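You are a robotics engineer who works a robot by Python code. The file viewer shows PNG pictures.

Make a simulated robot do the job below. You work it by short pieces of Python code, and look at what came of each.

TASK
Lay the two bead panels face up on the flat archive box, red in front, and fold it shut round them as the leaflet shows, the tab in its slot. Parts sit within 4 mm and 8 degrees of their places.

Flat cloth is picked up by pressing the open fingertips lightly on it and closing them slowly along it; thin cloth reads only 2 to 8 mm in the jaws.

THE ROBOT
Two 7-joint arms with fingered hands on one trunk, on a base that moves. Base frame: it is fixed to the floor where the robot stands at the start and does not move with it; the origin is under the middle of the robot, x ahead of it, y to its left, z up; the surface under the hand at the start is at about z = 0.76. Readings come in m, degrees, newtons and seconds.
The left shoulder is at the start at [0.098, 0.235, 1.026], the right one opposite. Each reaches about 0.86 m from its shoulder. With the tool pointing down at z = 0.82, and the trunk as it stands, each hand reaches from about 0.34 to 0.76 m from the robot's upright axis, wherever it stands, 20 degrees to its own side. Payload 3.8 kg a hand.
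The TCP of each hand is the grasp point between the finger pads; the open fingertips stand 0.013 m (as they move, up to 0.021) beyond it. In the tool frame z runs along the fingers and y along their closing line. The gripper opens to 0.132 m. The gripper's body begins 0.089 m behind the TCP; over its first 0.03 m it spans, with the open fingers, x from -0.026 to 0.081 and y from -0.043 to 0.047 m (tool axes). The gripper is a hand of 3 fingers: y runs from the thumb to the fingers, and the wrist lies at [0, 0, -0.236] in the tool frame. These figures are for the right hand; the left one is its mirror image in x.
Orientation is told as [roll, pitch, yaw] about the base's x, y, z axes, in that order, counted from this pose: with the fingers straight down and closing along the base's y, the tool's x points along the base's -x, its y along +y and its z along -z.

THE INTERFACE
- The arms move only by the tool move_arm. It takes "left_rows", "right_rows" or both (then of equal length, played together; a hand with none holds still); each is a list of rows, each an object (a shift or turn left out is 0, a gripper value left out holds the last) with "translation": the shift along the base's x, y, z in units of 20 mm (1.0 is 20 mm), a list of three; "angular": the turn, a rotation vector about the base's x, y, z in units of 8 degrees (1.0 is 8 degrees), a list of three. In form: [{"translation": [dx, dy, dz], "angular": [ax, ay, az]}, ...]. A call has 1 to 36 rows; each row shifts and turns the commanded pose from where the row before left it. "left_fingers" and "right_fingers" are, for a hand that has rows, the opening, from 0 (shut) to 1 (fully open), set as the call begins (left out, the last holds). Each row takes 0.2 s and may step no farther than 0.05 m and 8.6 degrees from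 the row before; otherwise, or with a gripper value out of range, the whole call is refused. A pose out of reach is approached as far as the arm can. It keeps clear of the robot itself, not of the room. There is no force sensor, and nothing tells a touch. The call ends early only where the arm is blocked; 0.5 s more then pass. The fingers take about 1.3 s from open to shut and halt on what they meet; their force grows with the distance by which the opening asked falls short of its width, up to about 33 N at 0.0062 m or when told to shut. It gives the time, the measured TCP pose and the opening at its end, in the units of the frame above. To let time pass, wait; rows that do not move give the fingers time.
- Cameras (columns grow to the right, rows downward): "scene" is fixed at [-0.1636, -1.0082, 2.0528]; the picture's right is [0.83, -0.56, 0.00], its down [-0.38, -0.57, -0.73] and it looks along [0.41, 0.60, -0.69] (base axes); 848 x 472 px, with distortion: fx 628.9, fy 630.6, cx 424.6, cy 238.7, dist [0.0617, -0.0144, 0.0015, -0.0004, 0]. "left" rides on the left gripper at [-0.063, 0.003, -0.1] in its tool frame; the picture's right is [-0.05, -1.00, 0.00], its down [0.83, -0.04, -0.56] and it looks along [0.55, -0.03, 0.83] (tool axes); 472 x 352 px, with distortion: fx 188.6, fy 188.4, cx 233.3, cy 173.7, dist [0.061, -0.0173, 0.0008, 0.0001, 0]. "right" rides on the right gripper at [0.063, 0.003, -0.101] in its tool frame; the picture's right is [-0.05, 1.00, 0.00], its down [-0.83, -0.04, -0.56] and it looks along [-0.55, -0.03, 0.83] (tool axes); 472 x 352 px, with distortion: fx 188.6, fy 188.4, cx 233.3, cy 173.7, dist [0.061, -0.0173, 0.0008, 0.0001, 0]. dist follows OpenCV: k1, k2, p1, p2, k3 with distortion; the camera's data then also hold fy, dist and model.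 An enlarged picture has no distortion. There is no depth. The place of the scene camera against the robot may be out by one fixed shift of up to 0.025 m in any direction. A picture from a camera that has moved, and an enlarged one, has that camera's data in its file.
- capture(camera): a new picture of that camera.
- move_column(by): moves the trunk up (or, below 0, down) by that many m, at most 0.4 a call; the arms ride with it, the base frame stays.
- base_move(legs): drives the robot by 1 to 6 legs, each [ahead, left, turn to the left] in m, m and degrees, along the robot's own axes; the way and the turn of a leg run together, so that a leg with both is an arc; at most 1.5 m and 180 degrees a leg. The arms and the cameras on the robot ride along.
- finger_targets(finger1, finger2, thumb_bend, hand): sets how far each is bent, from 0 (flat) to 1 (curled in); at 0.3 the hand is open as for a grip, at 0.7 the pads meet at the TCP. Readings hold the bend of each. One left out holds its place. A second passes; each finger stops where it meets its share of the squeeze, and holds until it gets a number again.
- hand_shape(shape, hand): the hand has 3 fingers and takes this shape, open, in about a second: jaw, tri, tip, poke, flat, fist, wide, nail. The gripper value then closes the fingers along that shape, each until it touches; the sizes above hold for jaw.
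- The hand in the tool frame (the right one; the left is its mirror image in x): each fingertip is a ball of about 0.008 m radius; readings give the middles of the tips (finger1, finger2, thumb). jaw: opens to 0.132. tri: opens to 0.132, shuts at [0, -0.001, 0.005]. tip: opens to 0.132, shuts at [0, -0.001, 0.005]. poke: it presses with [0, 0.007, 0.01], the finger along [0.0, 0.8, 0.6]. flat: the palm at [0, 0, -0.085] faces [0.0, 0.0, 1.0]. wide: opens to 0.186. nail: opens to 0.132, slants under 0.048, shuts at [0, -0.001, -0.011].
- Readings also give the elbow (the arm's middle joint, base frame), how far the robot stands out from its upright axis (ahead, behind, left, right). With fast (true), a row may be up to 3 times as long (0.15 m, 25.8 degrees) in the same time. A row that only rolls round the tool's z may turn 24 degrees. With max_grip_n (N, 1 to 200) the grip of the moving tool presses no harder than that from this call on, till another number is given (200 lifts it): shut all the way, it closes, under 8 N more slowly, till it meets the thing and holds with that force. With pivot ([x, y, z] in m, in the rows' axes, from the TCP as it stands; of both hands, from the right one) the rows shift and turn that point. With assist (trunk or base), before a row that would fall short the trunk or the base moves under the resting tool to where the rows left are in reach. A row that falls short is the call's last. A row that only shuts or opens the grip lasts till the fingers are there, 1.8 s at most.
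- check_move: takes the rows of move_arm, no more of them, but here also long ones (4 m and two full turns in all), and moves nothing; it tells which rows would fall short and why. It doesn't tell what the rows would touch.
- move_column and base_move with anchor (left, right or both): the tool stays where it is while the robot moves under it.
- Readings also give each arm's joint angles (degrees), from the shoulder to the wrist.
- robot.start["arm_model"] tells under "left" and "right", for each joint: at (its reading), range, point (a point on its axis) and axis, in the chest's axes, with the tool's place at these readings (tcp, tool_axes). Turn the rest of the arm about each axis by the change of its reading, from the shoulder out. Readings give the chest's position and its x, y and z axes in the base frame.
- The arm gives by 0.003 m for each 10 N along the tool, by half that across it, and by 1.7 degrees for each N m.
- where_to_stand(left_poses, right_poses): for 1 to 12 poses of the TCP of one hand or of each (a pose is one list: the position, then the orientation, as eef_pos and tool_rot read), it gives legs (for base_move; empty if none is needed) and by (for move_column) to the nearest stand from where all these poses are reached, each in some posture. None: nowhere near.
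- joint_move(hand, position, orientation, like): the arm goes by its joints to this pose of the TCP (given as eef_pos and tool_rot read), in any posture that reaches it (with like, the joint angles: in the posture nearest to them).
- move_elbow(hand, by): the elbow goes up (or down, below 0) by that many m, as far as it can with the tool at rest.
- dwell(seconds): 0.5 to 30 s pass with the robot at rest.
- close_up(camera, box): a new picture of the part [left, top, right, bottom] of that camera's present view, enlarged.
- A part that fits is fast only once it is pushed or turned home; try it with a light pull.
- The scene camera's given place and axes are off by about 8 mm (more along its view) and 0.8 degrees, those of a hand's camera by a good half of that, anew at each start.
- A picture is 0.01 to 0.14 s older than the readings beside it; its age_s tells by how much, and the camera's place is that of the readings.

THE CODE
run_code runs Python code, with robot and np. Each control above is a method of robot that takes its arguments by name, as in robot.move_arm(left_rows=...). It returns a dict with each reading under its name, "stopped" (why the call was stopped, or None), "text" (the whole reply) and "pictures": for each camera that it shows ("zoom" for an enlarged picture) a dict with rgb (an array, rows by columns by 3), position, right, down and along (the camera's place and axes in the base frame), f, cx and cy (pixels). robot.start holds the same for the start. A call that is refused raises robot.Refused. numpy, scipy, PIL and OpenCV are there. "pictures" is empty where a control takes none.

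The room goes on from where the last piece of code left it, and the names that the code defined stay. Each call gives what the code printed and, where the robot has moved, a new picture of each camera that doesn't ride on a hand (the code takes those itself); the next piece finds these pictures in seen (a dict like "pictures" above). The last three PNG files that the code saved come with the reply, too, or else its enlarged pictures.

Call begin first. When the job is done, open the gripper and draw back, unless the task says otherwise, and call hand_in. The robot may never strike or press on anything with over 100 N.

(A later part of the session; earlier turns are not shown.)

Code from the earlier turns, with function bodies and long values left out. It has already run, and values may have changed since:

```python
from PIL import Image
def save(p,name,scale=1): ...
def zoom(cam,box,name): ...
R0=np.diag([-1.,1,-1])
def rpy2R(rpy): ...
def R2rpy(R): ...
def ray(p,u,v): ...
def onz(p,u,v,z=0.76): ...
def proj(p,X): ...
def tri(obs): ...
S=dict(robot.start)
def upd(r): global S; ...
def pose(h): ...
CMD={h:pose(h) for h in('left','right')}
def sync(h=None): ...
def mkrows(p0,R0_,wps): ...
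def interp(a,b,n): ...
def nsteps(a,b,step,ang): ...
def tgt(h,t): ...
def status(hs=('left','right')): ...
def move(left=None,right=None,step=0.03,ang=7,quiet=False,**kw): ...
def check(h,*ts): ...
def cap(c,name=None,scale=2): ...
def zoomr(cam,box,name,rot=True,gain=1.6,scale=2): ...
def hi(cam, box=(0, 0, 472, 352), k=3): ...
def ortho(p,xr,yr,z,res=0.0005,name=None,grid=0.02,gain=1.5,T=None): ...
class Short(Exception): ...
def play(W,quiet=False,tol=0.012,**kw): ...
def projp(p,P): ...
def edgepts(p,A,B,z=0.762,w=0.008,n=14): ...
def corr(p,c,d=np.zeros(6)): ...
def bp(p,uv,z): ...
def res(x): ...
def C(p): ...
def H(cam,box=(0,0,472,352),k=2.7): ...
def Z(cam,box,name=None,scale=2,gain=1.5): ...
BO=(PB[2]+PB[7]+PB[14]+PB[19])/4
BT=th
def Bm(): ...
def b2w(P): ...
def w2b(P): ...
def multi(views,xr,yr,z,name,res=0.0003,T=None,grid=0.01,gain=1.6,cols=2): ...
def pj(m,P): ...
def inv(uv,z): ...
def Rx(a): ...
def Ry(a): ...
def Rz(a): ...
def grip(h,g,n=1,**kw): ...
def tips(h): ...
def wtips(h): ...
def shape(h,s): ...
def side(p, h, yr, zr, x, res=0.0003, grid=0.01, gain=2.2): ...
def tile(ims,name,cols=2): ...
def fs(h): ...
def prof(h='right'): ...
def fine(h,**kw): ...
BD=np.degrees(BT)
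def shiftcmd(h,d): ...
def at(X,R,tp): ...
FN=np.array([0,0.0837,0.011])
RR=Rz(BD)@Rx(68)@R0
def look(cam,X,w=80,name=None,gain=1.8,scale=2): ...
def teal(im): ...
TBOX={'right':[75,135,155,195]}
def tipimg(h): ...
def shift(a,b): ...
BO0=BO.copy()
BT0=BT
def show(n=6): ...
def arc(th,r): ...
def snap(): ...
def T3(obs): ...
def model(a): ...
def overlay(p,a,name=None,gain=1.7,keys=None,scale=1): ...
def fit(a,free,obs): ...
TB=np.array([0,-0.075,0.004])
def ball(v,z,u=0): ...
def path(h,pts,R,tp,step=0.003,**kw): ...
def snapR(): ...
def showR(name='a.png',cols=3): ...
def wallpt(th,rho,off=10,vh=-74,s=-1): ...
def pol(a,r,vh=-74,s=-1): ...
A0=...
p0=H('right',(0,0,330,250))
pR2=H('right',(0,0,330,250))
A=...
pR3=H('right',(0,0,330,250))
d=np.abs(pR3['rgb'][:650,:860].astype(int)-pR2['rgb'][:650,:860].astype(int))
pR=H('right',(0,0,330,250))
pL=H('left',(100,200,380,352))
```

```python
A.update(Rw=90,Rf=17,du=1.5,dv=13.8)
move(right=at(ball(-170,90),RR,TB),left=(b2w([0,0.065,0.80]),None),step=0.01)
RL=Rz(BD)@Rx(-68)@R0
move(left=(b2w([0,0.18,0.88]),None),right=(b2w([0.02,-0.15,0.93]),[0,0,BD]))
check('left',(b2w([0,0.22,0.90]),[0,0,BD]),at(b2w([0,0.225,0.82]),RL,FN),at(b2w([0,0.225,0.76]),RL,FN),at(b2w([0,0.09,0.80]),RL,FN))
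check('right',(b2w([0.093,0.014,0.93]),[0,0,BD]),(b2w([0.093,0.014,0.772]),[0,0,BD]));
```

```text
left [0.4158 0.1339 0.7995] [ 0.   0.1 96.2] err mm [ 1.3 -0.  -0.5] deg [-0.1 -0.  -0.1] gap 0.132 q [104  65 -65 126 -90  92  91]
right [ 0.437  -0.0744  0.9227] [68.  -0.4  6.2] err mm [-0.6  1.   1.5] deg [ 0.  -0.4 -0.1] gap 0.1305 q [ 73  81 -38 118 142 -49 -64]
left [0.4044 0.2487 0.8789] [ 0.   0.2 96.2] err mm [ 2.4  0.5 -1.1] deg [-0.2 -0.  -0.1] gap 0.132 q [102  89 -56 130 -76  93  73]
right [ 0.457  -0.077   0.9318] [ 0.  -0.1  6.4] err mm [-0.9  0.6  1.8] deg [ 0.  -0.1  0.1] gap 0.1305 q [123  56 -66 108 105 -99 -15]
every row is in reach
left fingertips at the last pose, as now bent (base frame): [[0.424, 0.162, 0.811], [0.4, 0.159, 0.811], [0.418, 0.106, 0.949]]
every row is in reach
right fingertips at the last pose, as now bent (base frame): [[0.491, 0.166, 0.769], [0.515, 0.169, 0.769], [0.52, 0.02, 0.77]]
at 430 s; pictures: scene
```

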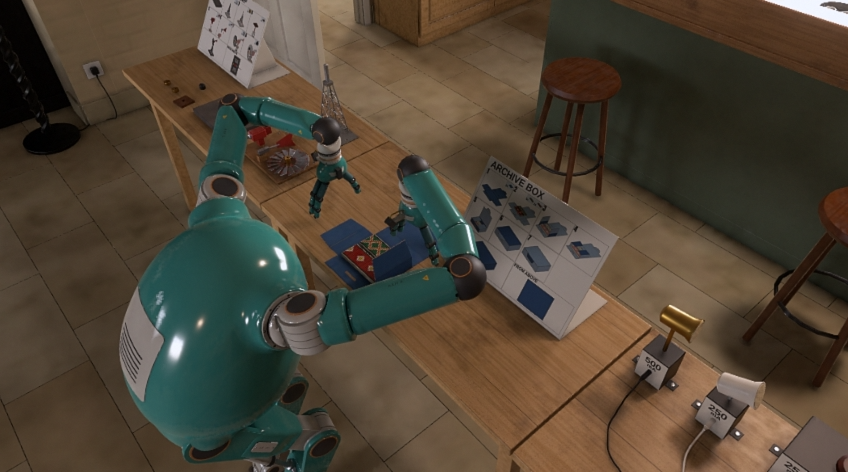

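```python
move(left=(b2w([0,0.23,0.90]),[0,0,BD]),right=(b2w([0.095,0.012,0.93]),[0,0,BD]))
move(left=at(b2w([0,0.225,0.81]),RL,FN),right=(b2w([0.095,0.012,0.80]),None),step=0.02)
move(left=at(b2w([0,0.222,0.768]),RL,FN),right=(b2w([0.095,0.012,0.779]),None),step=0.008)
print(w2b(wtips('right')),w2b(wtips('left')))
pL=H('left'); overlay(pL,A,'a.png'); pR=H('right'); overlay(pR,A,'b.png');
```

```text
left [0.3953 0.2985 0.8985] [-0.1  0.2  6.2] err mm [-1.2  0.6 -1.5] deg [-0.1  0.2 -0.1] gap 0.132 q [ 97  99 -48 128 -71  95 -27]
right [0.5153 0.0926 0.9312] [-0.1  0.   6.4] err mm [0.5 1.  1.2] deg [-0.1 -0.   0.1] gap 0.1305 q [ 132   25  -70   69   99 -100  -22]
left [0.4008 0.2713 0.8915] [-68.   -0.1   6.4] err mm [ 1.4 -0.6 -0.2] deg [ 0.  -0.1  0.1] gap 0.1319 q [  88  118  -83  116    1   58 -113]
right [0.5142 0.0919 0.8018] [0.  0.  6.4] err mm [-0.6  0.3  1.8] deg [-0.  -0.   0.1] gap 0.1305 q [122  24 -77  75  92 -89 -19]
left [0.4005 0.2687 0.8472] [-67.9   0.    6.4] err mm [ 0.8 -0.2 -2.5] deg [0.1 0.  0.1] gap 0.1319 q [  84  113  -86  114    2   55 -120]
right [0.5147 0.0913 0.7812] [0.  0.  6.4] err mm [-0.1 -0.3  2.2] deg [-0.  -0.   0.1] gap 0.1305 q [120  24 -78  75  90 -87 -19]
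[[ 0.0825  0.0854  0.7762]
 [ 0.1059  0.0858  0.7759]
 [ 0.0954 -0.0636  0.7769]] [[ 0.0132  0.2233  0.7772]
 [-0.0115  0.2237  0.7773]
 [ 0.0011  0.1688  0.9154]]
at 437 s; pictures: scene, a.png, b.png
```

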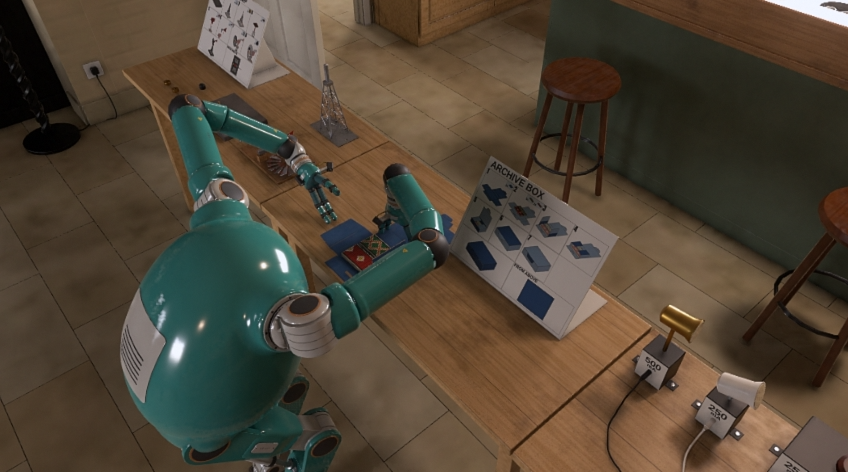

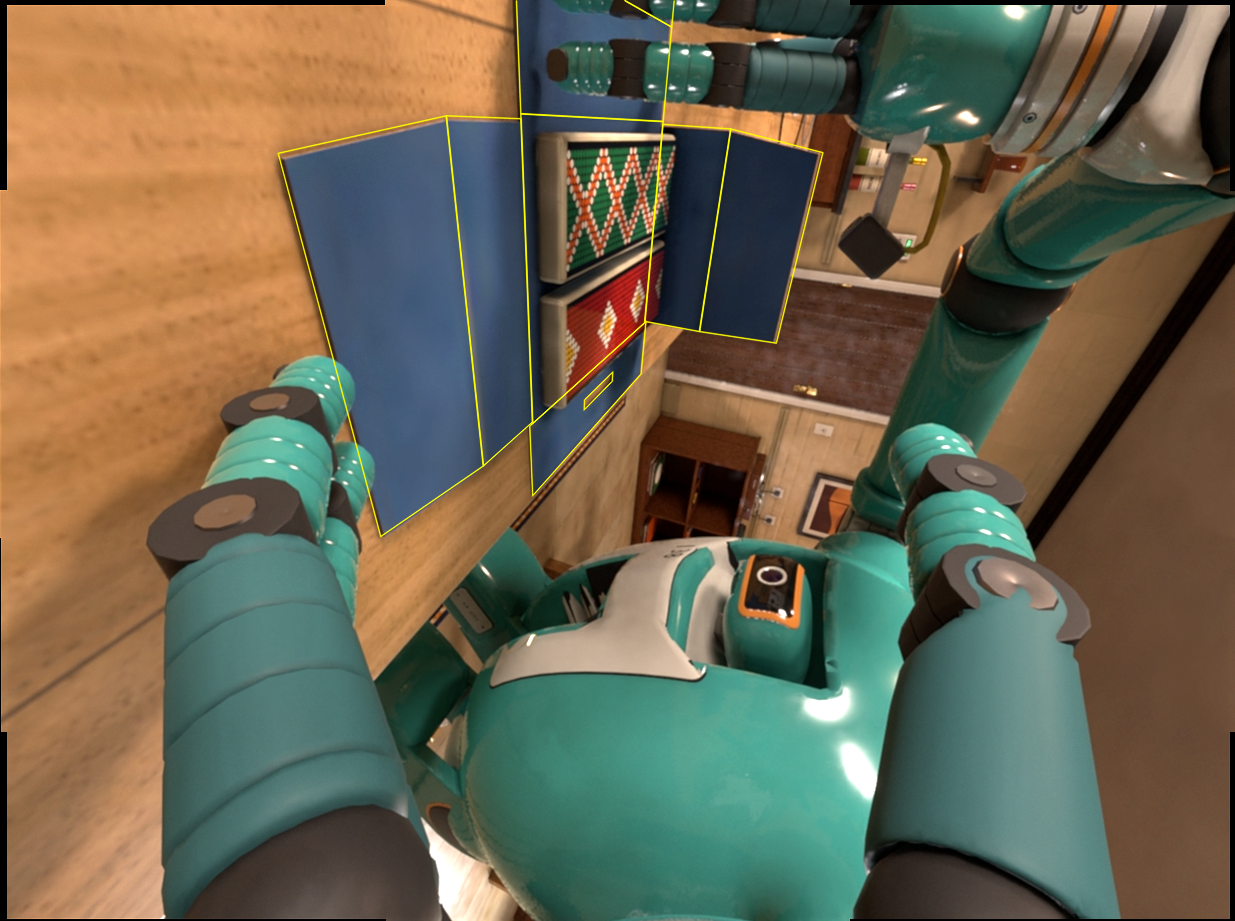

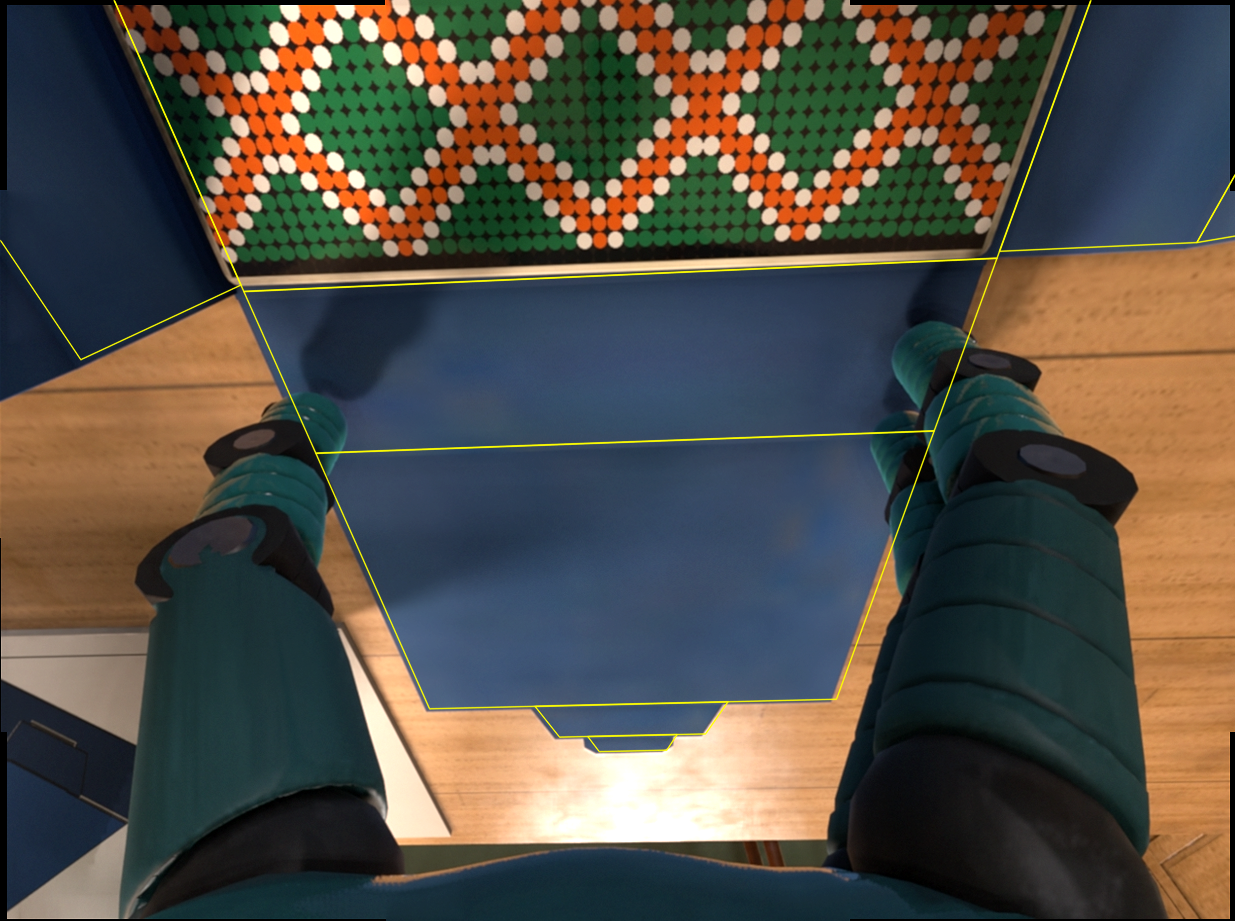

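```python
print(S['left_elbow'])
move(right=(b2w([0.095,0.012,0.7682]),None),step=0.003); fs('right')
TBOX['left']=[85,130,165,190]
refL=tipimg('left')
for z in [0.764,0.762,0.761,0.760,0.759,0.758,0.757]:
    move(left=at(b2w([0,0.215,z]),RL,FN),step=0.003,quiet=True)
    p=tipimg('left'); s=shift(refL['rgb'],p['rgb']); P,R=pose('left')
    print(z,np.round(s,1),np.round(w2b(P+R@FN)*1000,1),S['left_tool_rot'],np.round(tips('left')[:2]*1000,1).tolist())
    if np.linalg.norm(s)>2.5: break
save(p,'a.png')
```

```text
[0.1409, 0.5473, 1.1122]
right [0.5143 0.0929 0.7737] [ 0.3 -0.2  6.4] err mm [-0.5  1.3  5.5] deg [ 0.3 -0.2  0.1] gap 0.1314 q [119  23 -78  75  90 -86 -19]
right jaw 0.1314 [0.3, 0.3, 0.3] [[12.2, 73.7, 5.0], [-11.2, 74.1, 5.3], [-0.7, -76.1, 4.8]]
0.764 [ 0.1 -0. ] [ -1.1 214.6 762.9] [-67.9, -0.1, 6.4] [[-12.5, 73.4, 5.2], [12.2, 73.5, 4.8]]
0.762 [0.1 0. ] [  0.5 216.  760.9] [-67.9, -0.1, 6.4] [[-12.5, 73.4, 5.2], [12.2, 73.5, 4.8]]
0.761 [0.1 0. ] [ -0.1 214.7 760.5] [-67.8, -0.1, 6.3] [[-12.5, 73.4, 5.2], [12.2, 73.5, 4.8]]
0.76 [0.1 0. ] [  0.6 215.1 759.2] [-67.7, -0.1, 6.3] [[-12.5, 73.4, 5.2], [12.2, 73.5, 4.8]]
0.759 [0.1 0. ] [  0.3 215.2 758.1] [-67.7, -0.1, 6.3] [[-12.5, 73.4, 5.2], [12.2, 73.5, 4.8]]
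0.758 [ 1.4 -0.2] [  1.5 214.7 757.6] [-67.8, -0.2, 6.3] [[-12.5, 73.4, 5.2], [12.2, 73.5, 4.8]]
0.757 [ 8.1 -1. ] [  0.1 213.9 757.7] [-67.7, -0.1, 6.4] [[-12.3, 72.9, 6.3], [11.9, 73.4, 5.5]]
at 443 s; pictures: scene, a.png
```

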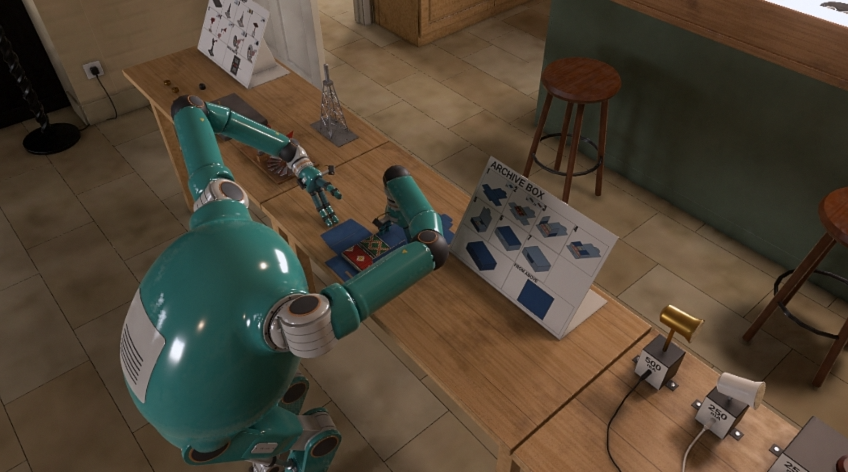

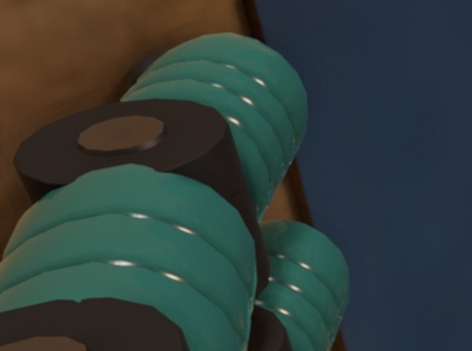

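```python
ims=[]
def snapL(): 
    ims.append(Z('left',[0,0,330,246])['rgb']); P,R=pose('left'); print(np.round(w2b(P+R@FN)*1000-[0,0,760.2],1),S['left_tool_rot'],np.round(tips('left')[:2]*1000,1).tolist())
for v in [0.205,0.202,0.200]:
    move(left=at(b2w([0.001,v,0.7570]),RL,FN),step=0.002,quiet=True); snapL()
def farc(th,r,vh=144.8,s=1,zh=-1.5): return ball(vh+s*r*np.cos(np.radians(th)),zh+r*np.sin(np.radians(th)),1)
play({'left':[at(farc(th,55.3),RL,FN) for th in [0,3,6,10,14,18]]},quiet=True); snapL()
showR(cols=2)
```

```text
[  2.  208.1  -3.5] [-67.4, -0.1, 6.4] [[-12.1, 73.7, 4.9], [11.9, 74.0, 4.9]]
[  2.1 205.5  -0.9] [-67.3, -0.1, 6.5] [[-11.8, 74.8, 4.7], [12.0, 75.2, 4.4]]
[  2.2 204.9  -3. ] [-67.0, 0.1, 6.5] [[-12.5, 73.8, 5.4], [12.0, 75.2, 4.4]]
[  1.1 200.7  13.8] [-67.1, 0.2, 6.5] [[-12.7, 74.9, 3.4], [12.3, 74.4, 4.9]]
at 448 s; pictures: scene, a.png
```

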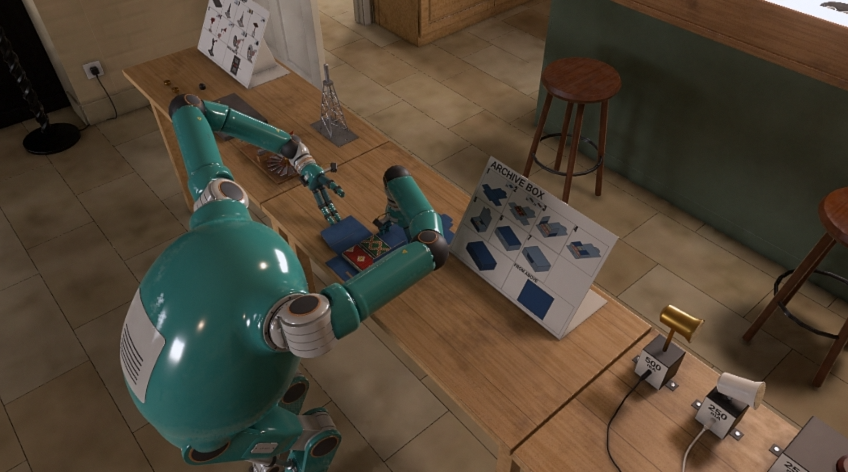

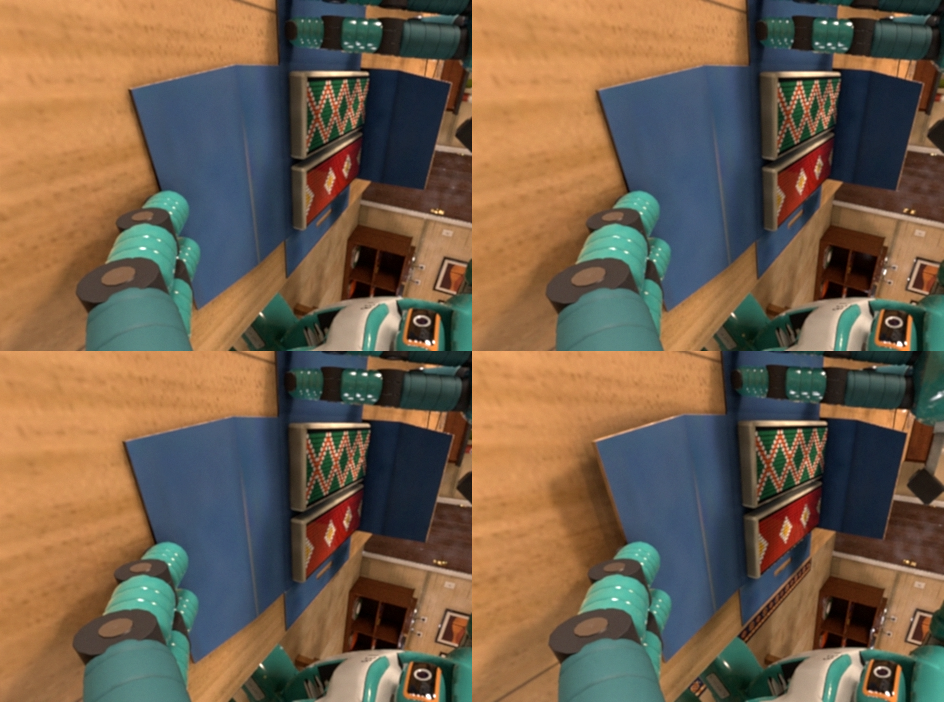

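```python
ims=[]
play({'left':[at(farc(th,54.8),RL,FN) for th in [22,26,30,34,38,42,45]]},quiet=True); snapL()
upd(robot.dwell(seconds=4)); snapL()
move(left=at(ball(222,42),RL,FN),step=0.008,quiet=True)
move(left=at(ball(228,3),RL,FN),step=0.01,quiet=True)
showR(cols=2)
pL=H('left',(0,0,330,250)); save(pL,'b.png')
```

```text
[  1.4 188.6  37.4] [-66.7, 0.1, 6.4] [[-12.4, 73.9, 4.6], [12.0, 78.4, 3.9]]
[  0.6 183.3  36.8] [-67.8, 0.0, 6.4] [[-12.4, 73.9, 4.6], [12.4, 73.3, 4.9]]
at 457 s; pictures: scene, a.png, b.png
```

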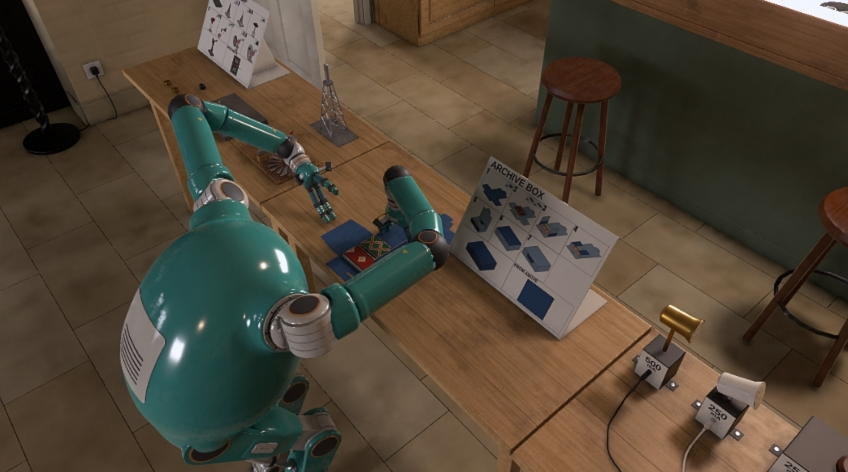

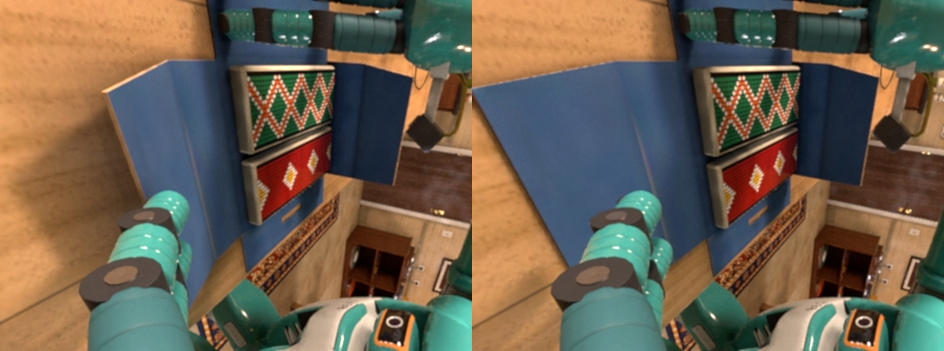

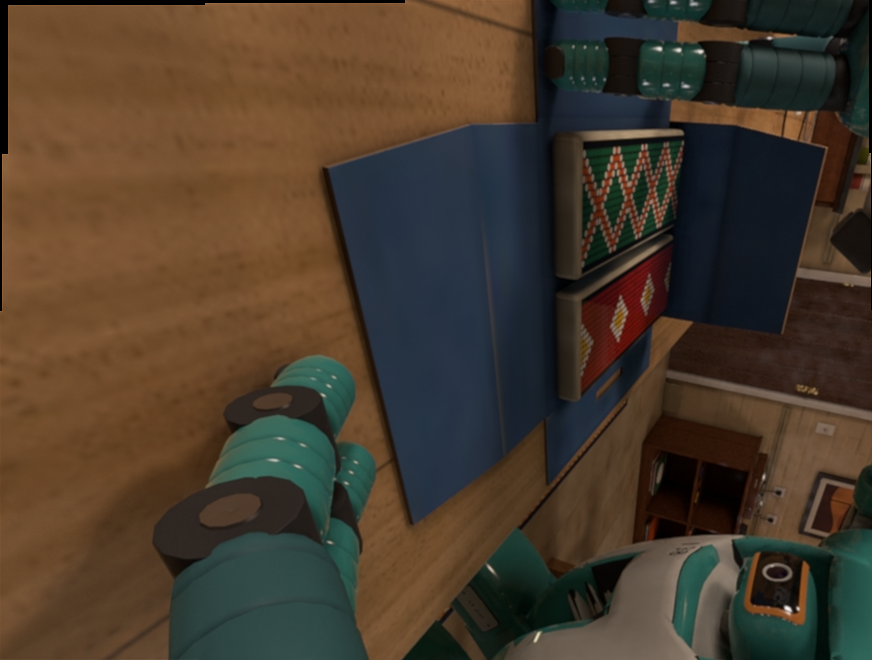

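```python
B=fit(A,['du','dv','yaw','Lw','Lf'],[(pL,'Lf',2,(328,168)),(pL,'Lf',3,(414,522)),(pL,'Lf',1,(471,125)),(pL,'Lf',0,(507,455)),(pL,'Lw',1,(538,123)),(pL,'F',3,(548,484)),(pL,'Rf',2,(826,147)),(pL,'Rf',3,(783,333))])
overlay(pL,B,'a.png'); print(model(B)['Lf']*1000)
Z('left',[110,35,220,117],'b.png');
```

```text
{'du': 2.2, 'dv': 6.4, 'yaw': 1.5, 'Rw': 90, 'Rf': 17, 'Lw': -0.1, 'Lf': -0.0} res [ 0  1 -1  1  2 -1 -3  1  2 -1  0  0  3 -1  0  0]
[[-65.2072 135.6797 760.1241]
 [ 62.7489 139.0304 760.1241]
 [ 53.1915 198.4004 760.0201]
 [-58.7701 195.4686 760.0201]]
at 457 s; pictures: a.png, b.png
```

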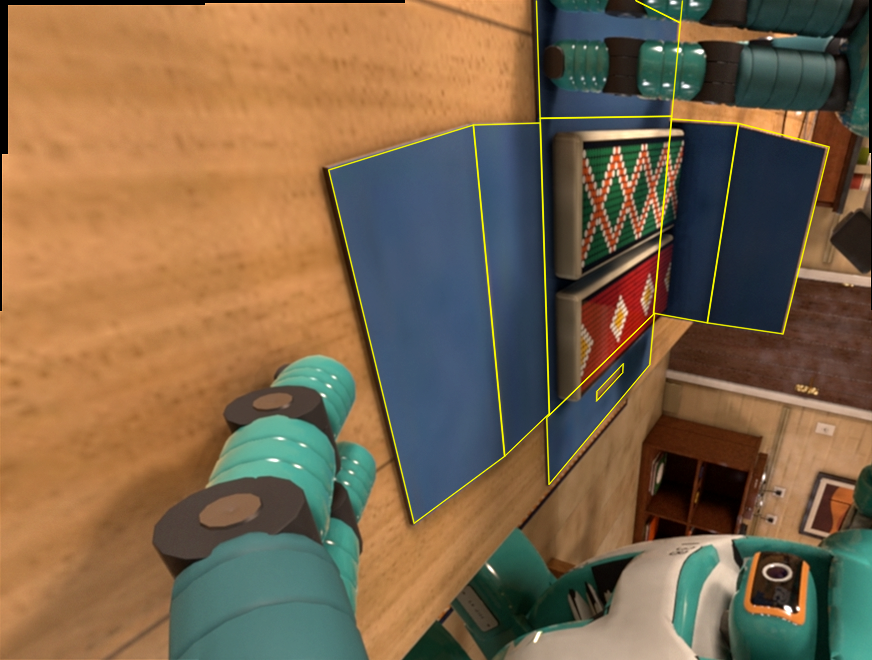

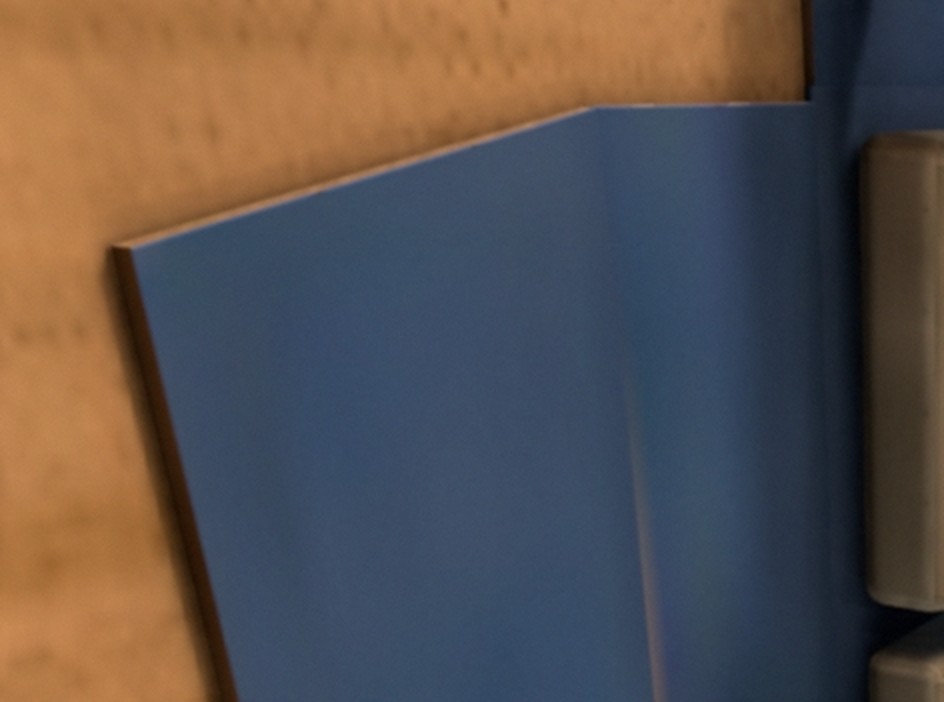

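```python
def reframe(a):
    global BO,BT,BD
    BO=b2w([a.get('du',0)/1000,a.get('dv',0)/1000,0])[:2]; BT=BT+np.radians(a.get('yaw',0)); BD=np.degrees(BT)
    b=dict(a); b.update(du=0,dv=0,yaw=0); print('frame',BO,BD,'moved',(BO-BO0)*1000,np.degrees(BT-BT0)); return b
A=reframe(B)
def RLt(t): return Rz(BD)@Rx(-t)@R0
def RRt(t): return Rz(BD)@Rx(t)@R0
RL=RLt(68)
ims=[]
move(left=at(ball(201,-3.0),RL,FN),step=0.004,quiet=True)
for v in [191,187]:
    move(left=at(ball(v,-3.2),RL,FN),step=0.002,quiet=True); snapL()
def warc(th,r): return ball(87.5+r*np.cos(np.radians(th)),-1.5+r*np.sin(np.radians(th)))
play({'left':[at(warc(th,99.5),RLt(t),FN) for th,t in [(0,68),(2,68),(4,68),(7,70),(10,73),(14,76),(18,79),(22,82),(26,84),(30,84),(35,84),(40,84),(45,84),(50,84)]]},quiet=True); snapL()
upd(robot.dwell(seconds=1)); snapL()
showR(cols=2)
```

```text
frame [0.4231 0.0759] 7.777361067454902 moved [1.487  6.6022] 1.5000000000000004
[ -0.7 194.4  -1.3] [-67.1, -0.2, 7.9] [[-11.7, 73.8, 5.0], [12.3, 74.9, 4.9]]
[  1.4 192.9  -1.9] [-66.3, 0.1, 8.1] [[-11.8, 75.3, 5.6], [12.0, 75.5, 4.1]]
[ -0.1 150.5  75.1] [-83.8, 0.1, 7.9] [[-11.9, 74.8, 6.5], [11.9, 73.8, 4.7]]
[ -0.2 150.4  74.8] [-83.9, 0.1, 7.9] [[-11.9, 74.8, 6.5], [11.9, 73.8, 4.7]]
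at 465 s; pictures: scene, a.png
```

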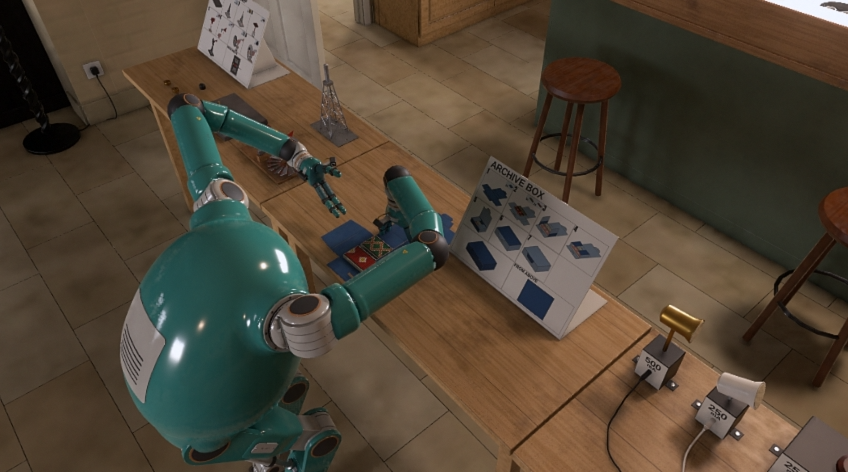

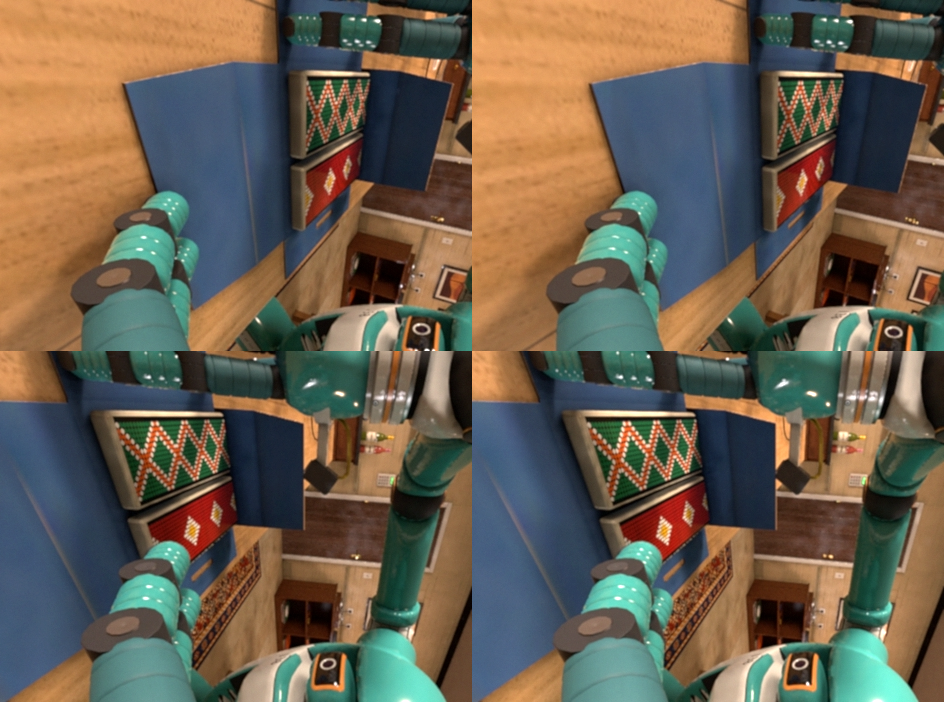

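```python
move(left=at(ball(215,60),RL,FN),step=0.015,quiet=True)
move(left=at(ball(221,3),RL,FN),step=0.012,quiet=True)
pL=H('left',(0,0,330,250)); overlay(pL,A,'a.png')
Z('left',[110,35,220,117],'b.png',scale=1);
```

```text
at 467 s; pictures: scene, a.png, b.png
```

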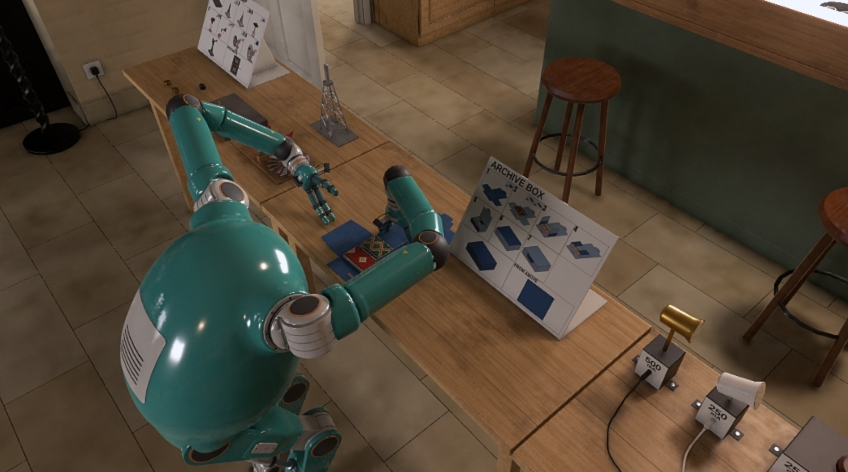

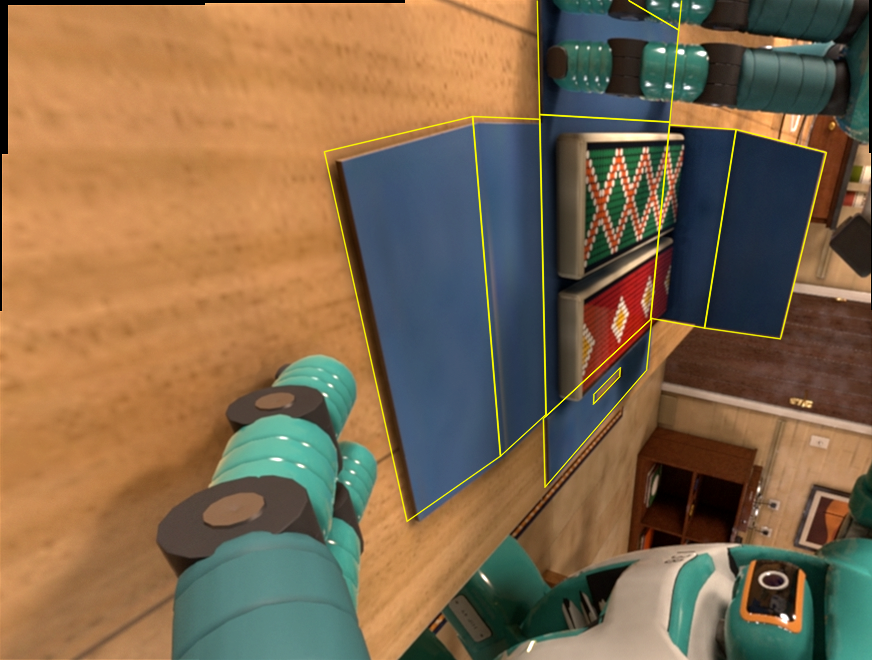

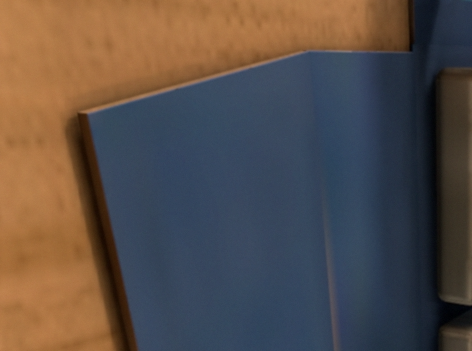

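```python
B=fit(A,['du','dv','yaw','Lw','Lf'],[(pL,'Lf',2,(345,161)),(pL,'Lf',3,(417,521)),(pL,'Lf',1,(478,123)),(pL,'Lf',0,(506,452)),(pL,'Lw',1,(541,122)),(pL,'F',3,(547,484)),(pL,'Rf',2,(826,152)),(pL,'Rf',3,(781,338))])
print(model(B)['Lf']*1000)
A=reframe(B); RL=RLt(68)
move(right=(CMD['right'][0]-[0,0,0.002],None),step=0.001)
ims=[]
move(left=at(ball(201,-3.0),RL,FN),step=0.004,quiet=True)
for v in [191,187]:
    move(left=at(ball(v,-3.2),RL,FN),step=0.002,quiet=True); snapL()
play({'left':[at(warc(th,r_),RL,FN) for th,r_ in [(1,99.2),(4,98.7),(8,98),(13,97),(19,96),(25,95),(31,94),(37,93),(43,92),(48,91)]]},quiet=True); snapL()
upd(robot.dwell(seconds=1)); snapL()
showR(cols=2)
```

```text
{'du': -0.7, 'dv': -3.3, 'yaw': 0.4, 'Rw': 90, 'Rf': 17, 'Lw': 0.1, 'Lf': 1.7} res [-2  0  2 -1  0 -1 -1  2  2  1  1  1  0  0 -1 -1]
[[-65.613  127.2499 760.2759]
 [ 62.3839 128.1435 760.2759]
 [ 53.9682 187.6568 762.148 ]
 [-58.0291 186.8749 762.148 ]]
frame [0.4229 0.0725] 8.177361067454903 moved [1.24   3.2378] 1.900000000000001
right [0.5148 0.0915 0.774 ] [ 0.2 -0.3  6.4] err mm [ 0.  -0.1  7.8] deg [ 0.2 -0.3  0.1] gap 0.1312 q [119  23 -78  75  90 -86 -20]
[  1.1 195.5  -2.7] [-67.3, -0.1, 8.4] [[-12.3, 74.9, 4.5], [12.3, 74.6, 5.1]]
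[  1.6 193.4  -1.4] [-66.5, -0.1, 8.6] [[-11.7, 74.5, 6.0], [11.8, 75.4, 5.1]]
[  1.4 148.8  63.5] [-68.1, -0.2, 8.3] [[-11.2, 73.3, 5.7], [11.5, 73.1, 5.4]]
[  1.4 149.   63.4] [-68.1, -0.2, 8.3] [[-11.2, 73.3, 5.7], [11.9, 73.5, 5.7]]
at 477 s; pictures: scene, a.png
```

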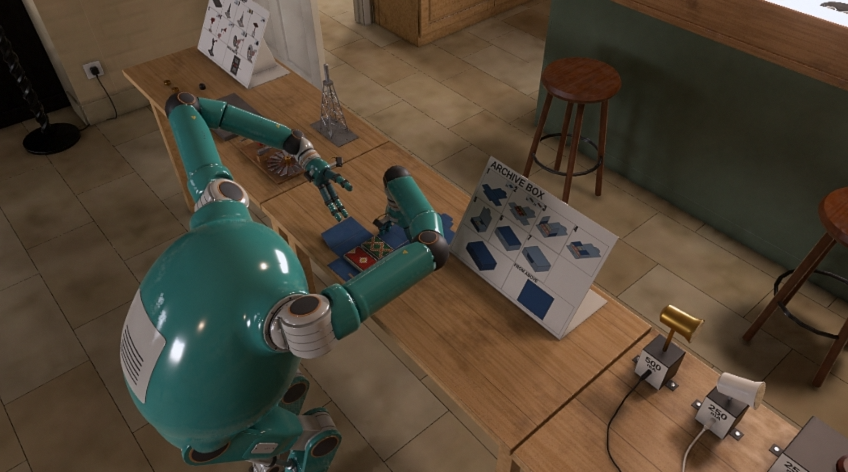

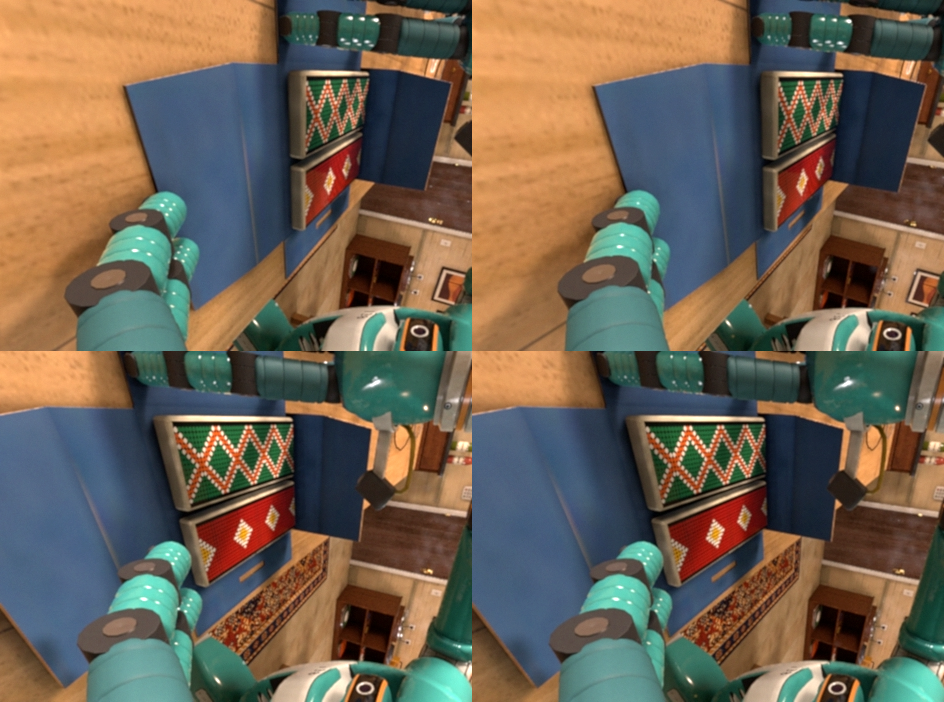

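```python
move(left=at(ball(215,60),RL,FN),step=0.015,quiet=True)
move(left=at(ball(221,3),RL,FN),step=0.012,quiet=True)
pL=H('left',(0,0,330,250)); save({'rgb':np.clip(pL['rgb']*1.6,0,255).astype(np.uint8)},'a.png')
```

```text
at 480 s; pictures: scene, a.png
```

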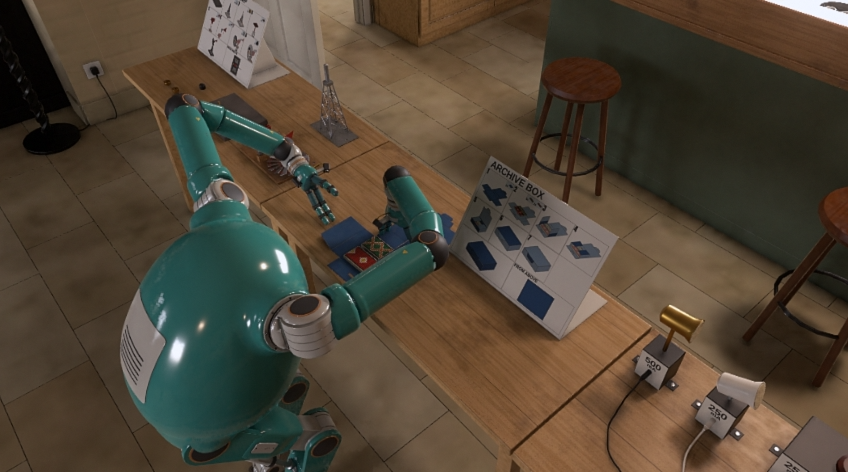

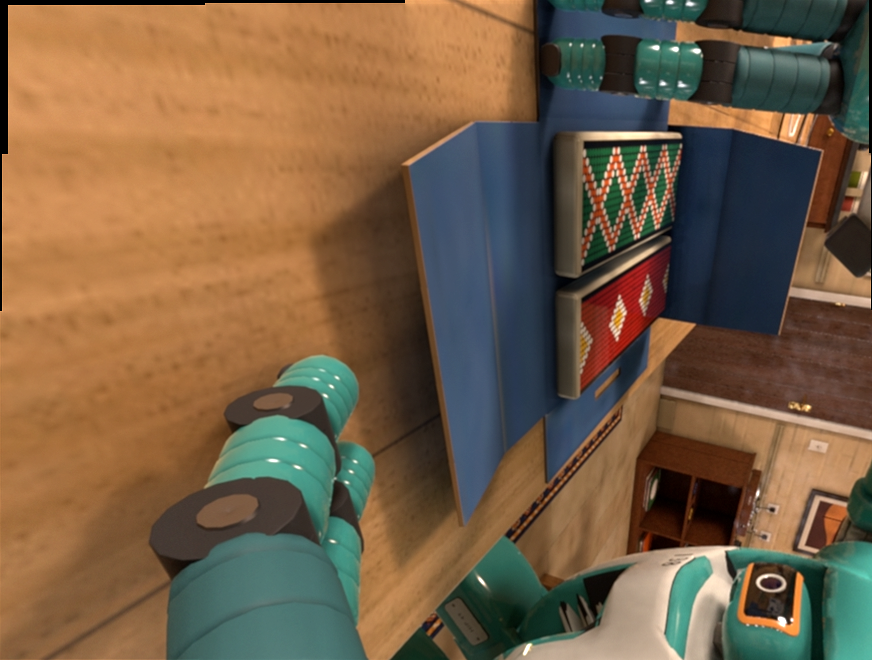

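```python
B=fit(A,['du','dv','yaw','Lw','Lf'],[(pL,'Lf',2,(410,167)),(pL,'Lf',3,(467,525)),(pL,'Lf',1,(476,122)),(pL,'Lf',0,(507,452)),(pL,'Lw',1,(539,122)),(pL,'F',3,(547,482)),(pL,'Rf',2,(822,151)),(pL,'Rf',3,(779,333))])
print(model(B)['Lf']*1000)
A=reframe(B); RL=RLt(68)
FB=np.array([0,0.074,0.005])
move(right=(CMD['right'][0]+[0,0,0.002],None),step=0.001)
ims=[]
path('left',[ball(198,13),ball(186,13),ball(182,22),ball(172,28)],RL,FB,quiet=True); snapL()
path('left',[ball(158,28)]+[pol(a,76,87.5,1) for a in (30,40,50,58)],RL,FB,quiet=True); snapL()
path('left',[wallpt(62,38,9,87.5,1)],RL,FB,quiet=True); snapL()
showR()
print(w2b(pose('right')[0]))
```

```text
{'du': 0.8, 'dv': -2.4, 'yaw': 0.9, 'Rw': 90, 'Rf': 17, 'Lw': 1.3, 'Lf': 17.3} res [ 1  0 -1  1  1  0 -2  0  1  0  0  0  1 -1  0  1]
[[-65.2496 127.5674 761.1869]
 [ 62.7346 129.5779 761.1869]
 [ 53.8483 185.9323 780.1969]
 [-58.1378 184.1731 780.1969]]
frame [0.424  0.0703] 9.077361067454902 moved [2.3733 0.976 ] 2.8000000000000007
right [0.5148 0.0922 0.7742] [ 0.1 -0.3  6.4] err mm [0.  0.6 6. ] deg [ 0.1 -0.3  0.1] gap 0.1321 q [119  23 -78  75  90 -86 -20]
[  0.9 171.4  15.7] [-68.0, -0.1, 9.4] [[-12.2, 73.9, 4.8], [12.6, 74.5, 4.8]]
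[  0.8 126.5  53.7] [-68.0, -0.1, 9.4] [[-12.2, 73.9, 4.8], [12.5, 74.3, 6.0]]
[  1.5 113.7  19.5] [-67.9, -0.1, 9.4] [[-12.2, 73.9, 4.8], [12.5, 74.3, 6.0]]
[0.0931 0.007  0.7741]
at 494 s; pictures: scene, a.png
```

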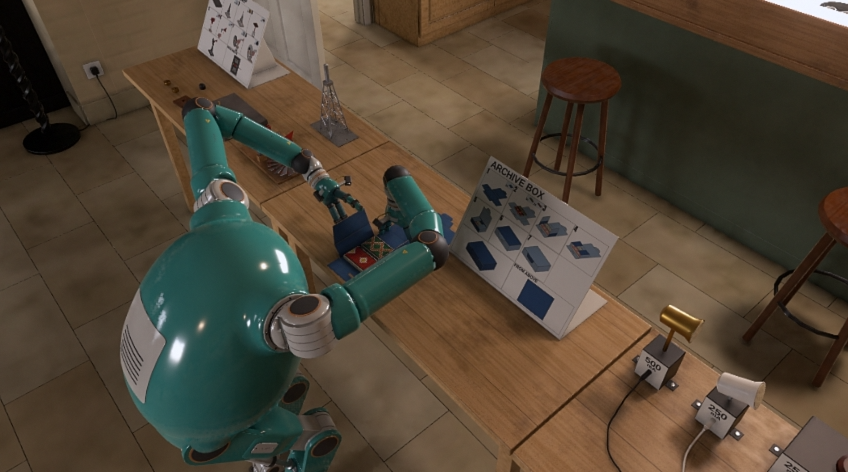

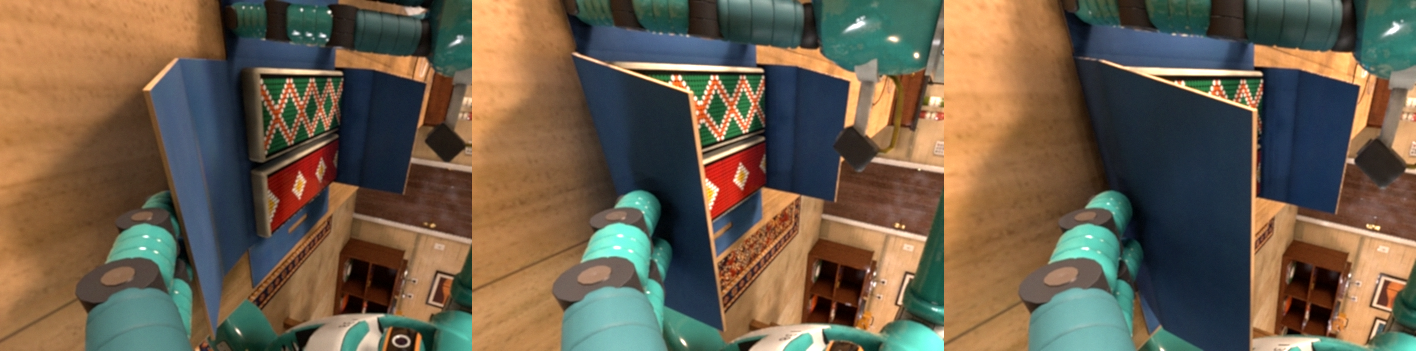

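```python
def wl(a,rho=36): return wallpt(a,rho,9,87.5,1)
path('left',[wl(a) for a in (70,80,90,100,109)],RL,FB,quiet=True)
upd(robot.dwell(seconds=20))
p0=H('left',(0,0,330,250))
path('left',[wl(a) for a in (98,88,75)]+[ball(138,34)],RL,FB,quiet=True)
upd(robot.dwell(seconds=2))
pL=H('left',(0,0,330,250))
overlay(p0,dict(A,Lw=112,Lf=15),'a.png',keys=['Lw','Lf']); overlay(pL,dict(A,Lw=88,Lf=17),'b.png',keys=['Lw','Lf','B','F']);
```

```text
at 524 s; pictures: scene, a.png, b.png
```

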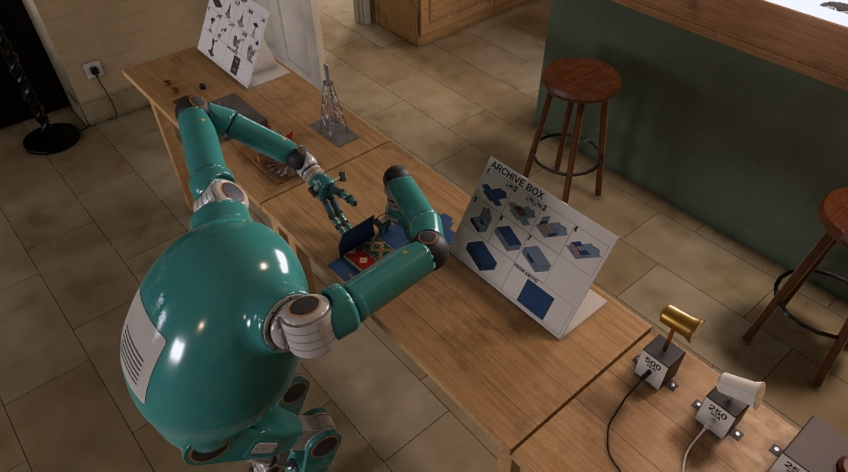

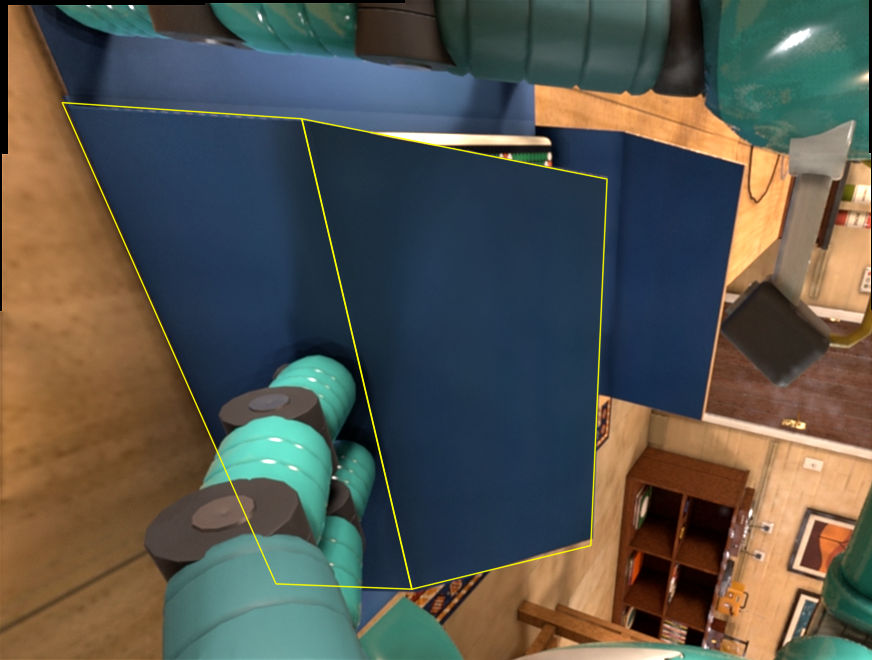

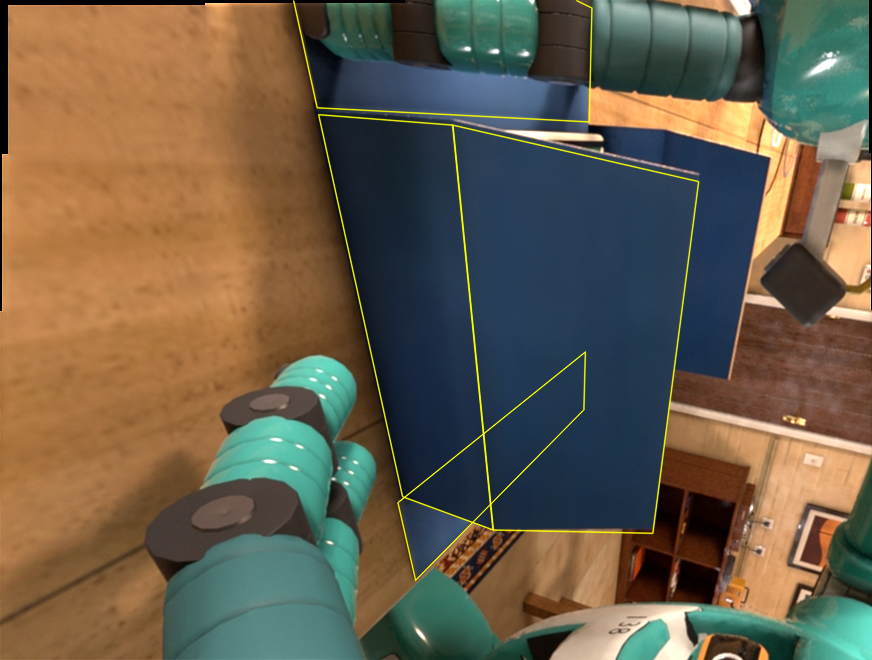

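```python
path('left',[wl(a) for a in (85,100,111.5)],RL,FB,quiet=True)
upd(robot.dwell(seconds=15))
path('left',[wl(a) for a in (98,88,75)]+[ball(150,40)],RL,FB,quiet=True)
move(right=(CMD['right'][0]+[0,0,0.012],None),step=0.004,quiet=True)
move(right=(CMD['right'][0]+[0,0,0.14],None),step=0.02)
move(right=(b2w([-0.05,0,0.93]),[0,0,BD]))
upd(robot.dwell(seconds=1))
A.update(Lw=90,Lf=17)
pR=H('right'); overlay(pR,A,'a.png')
```

```text
right [0.5131 0.0909 0.9227] [ 0.2 -0.2  6.4] err mm [-1.7 -0.7  2.5] deg [ 0.2 -0.2  0.1] gap 0.1311 q [131  25 -70  71  98 -99 -21]
right [0.3753 0.0631 0.9316] [-0.2 -0.2  9.1] err mm [0.6 0.7 1.6] deg [-0.2 -0.2  0. ] gap 0.1311 q [ 129   33  -64  105  104 -100    4]
at 554 s; pictures: scene, a.png
```

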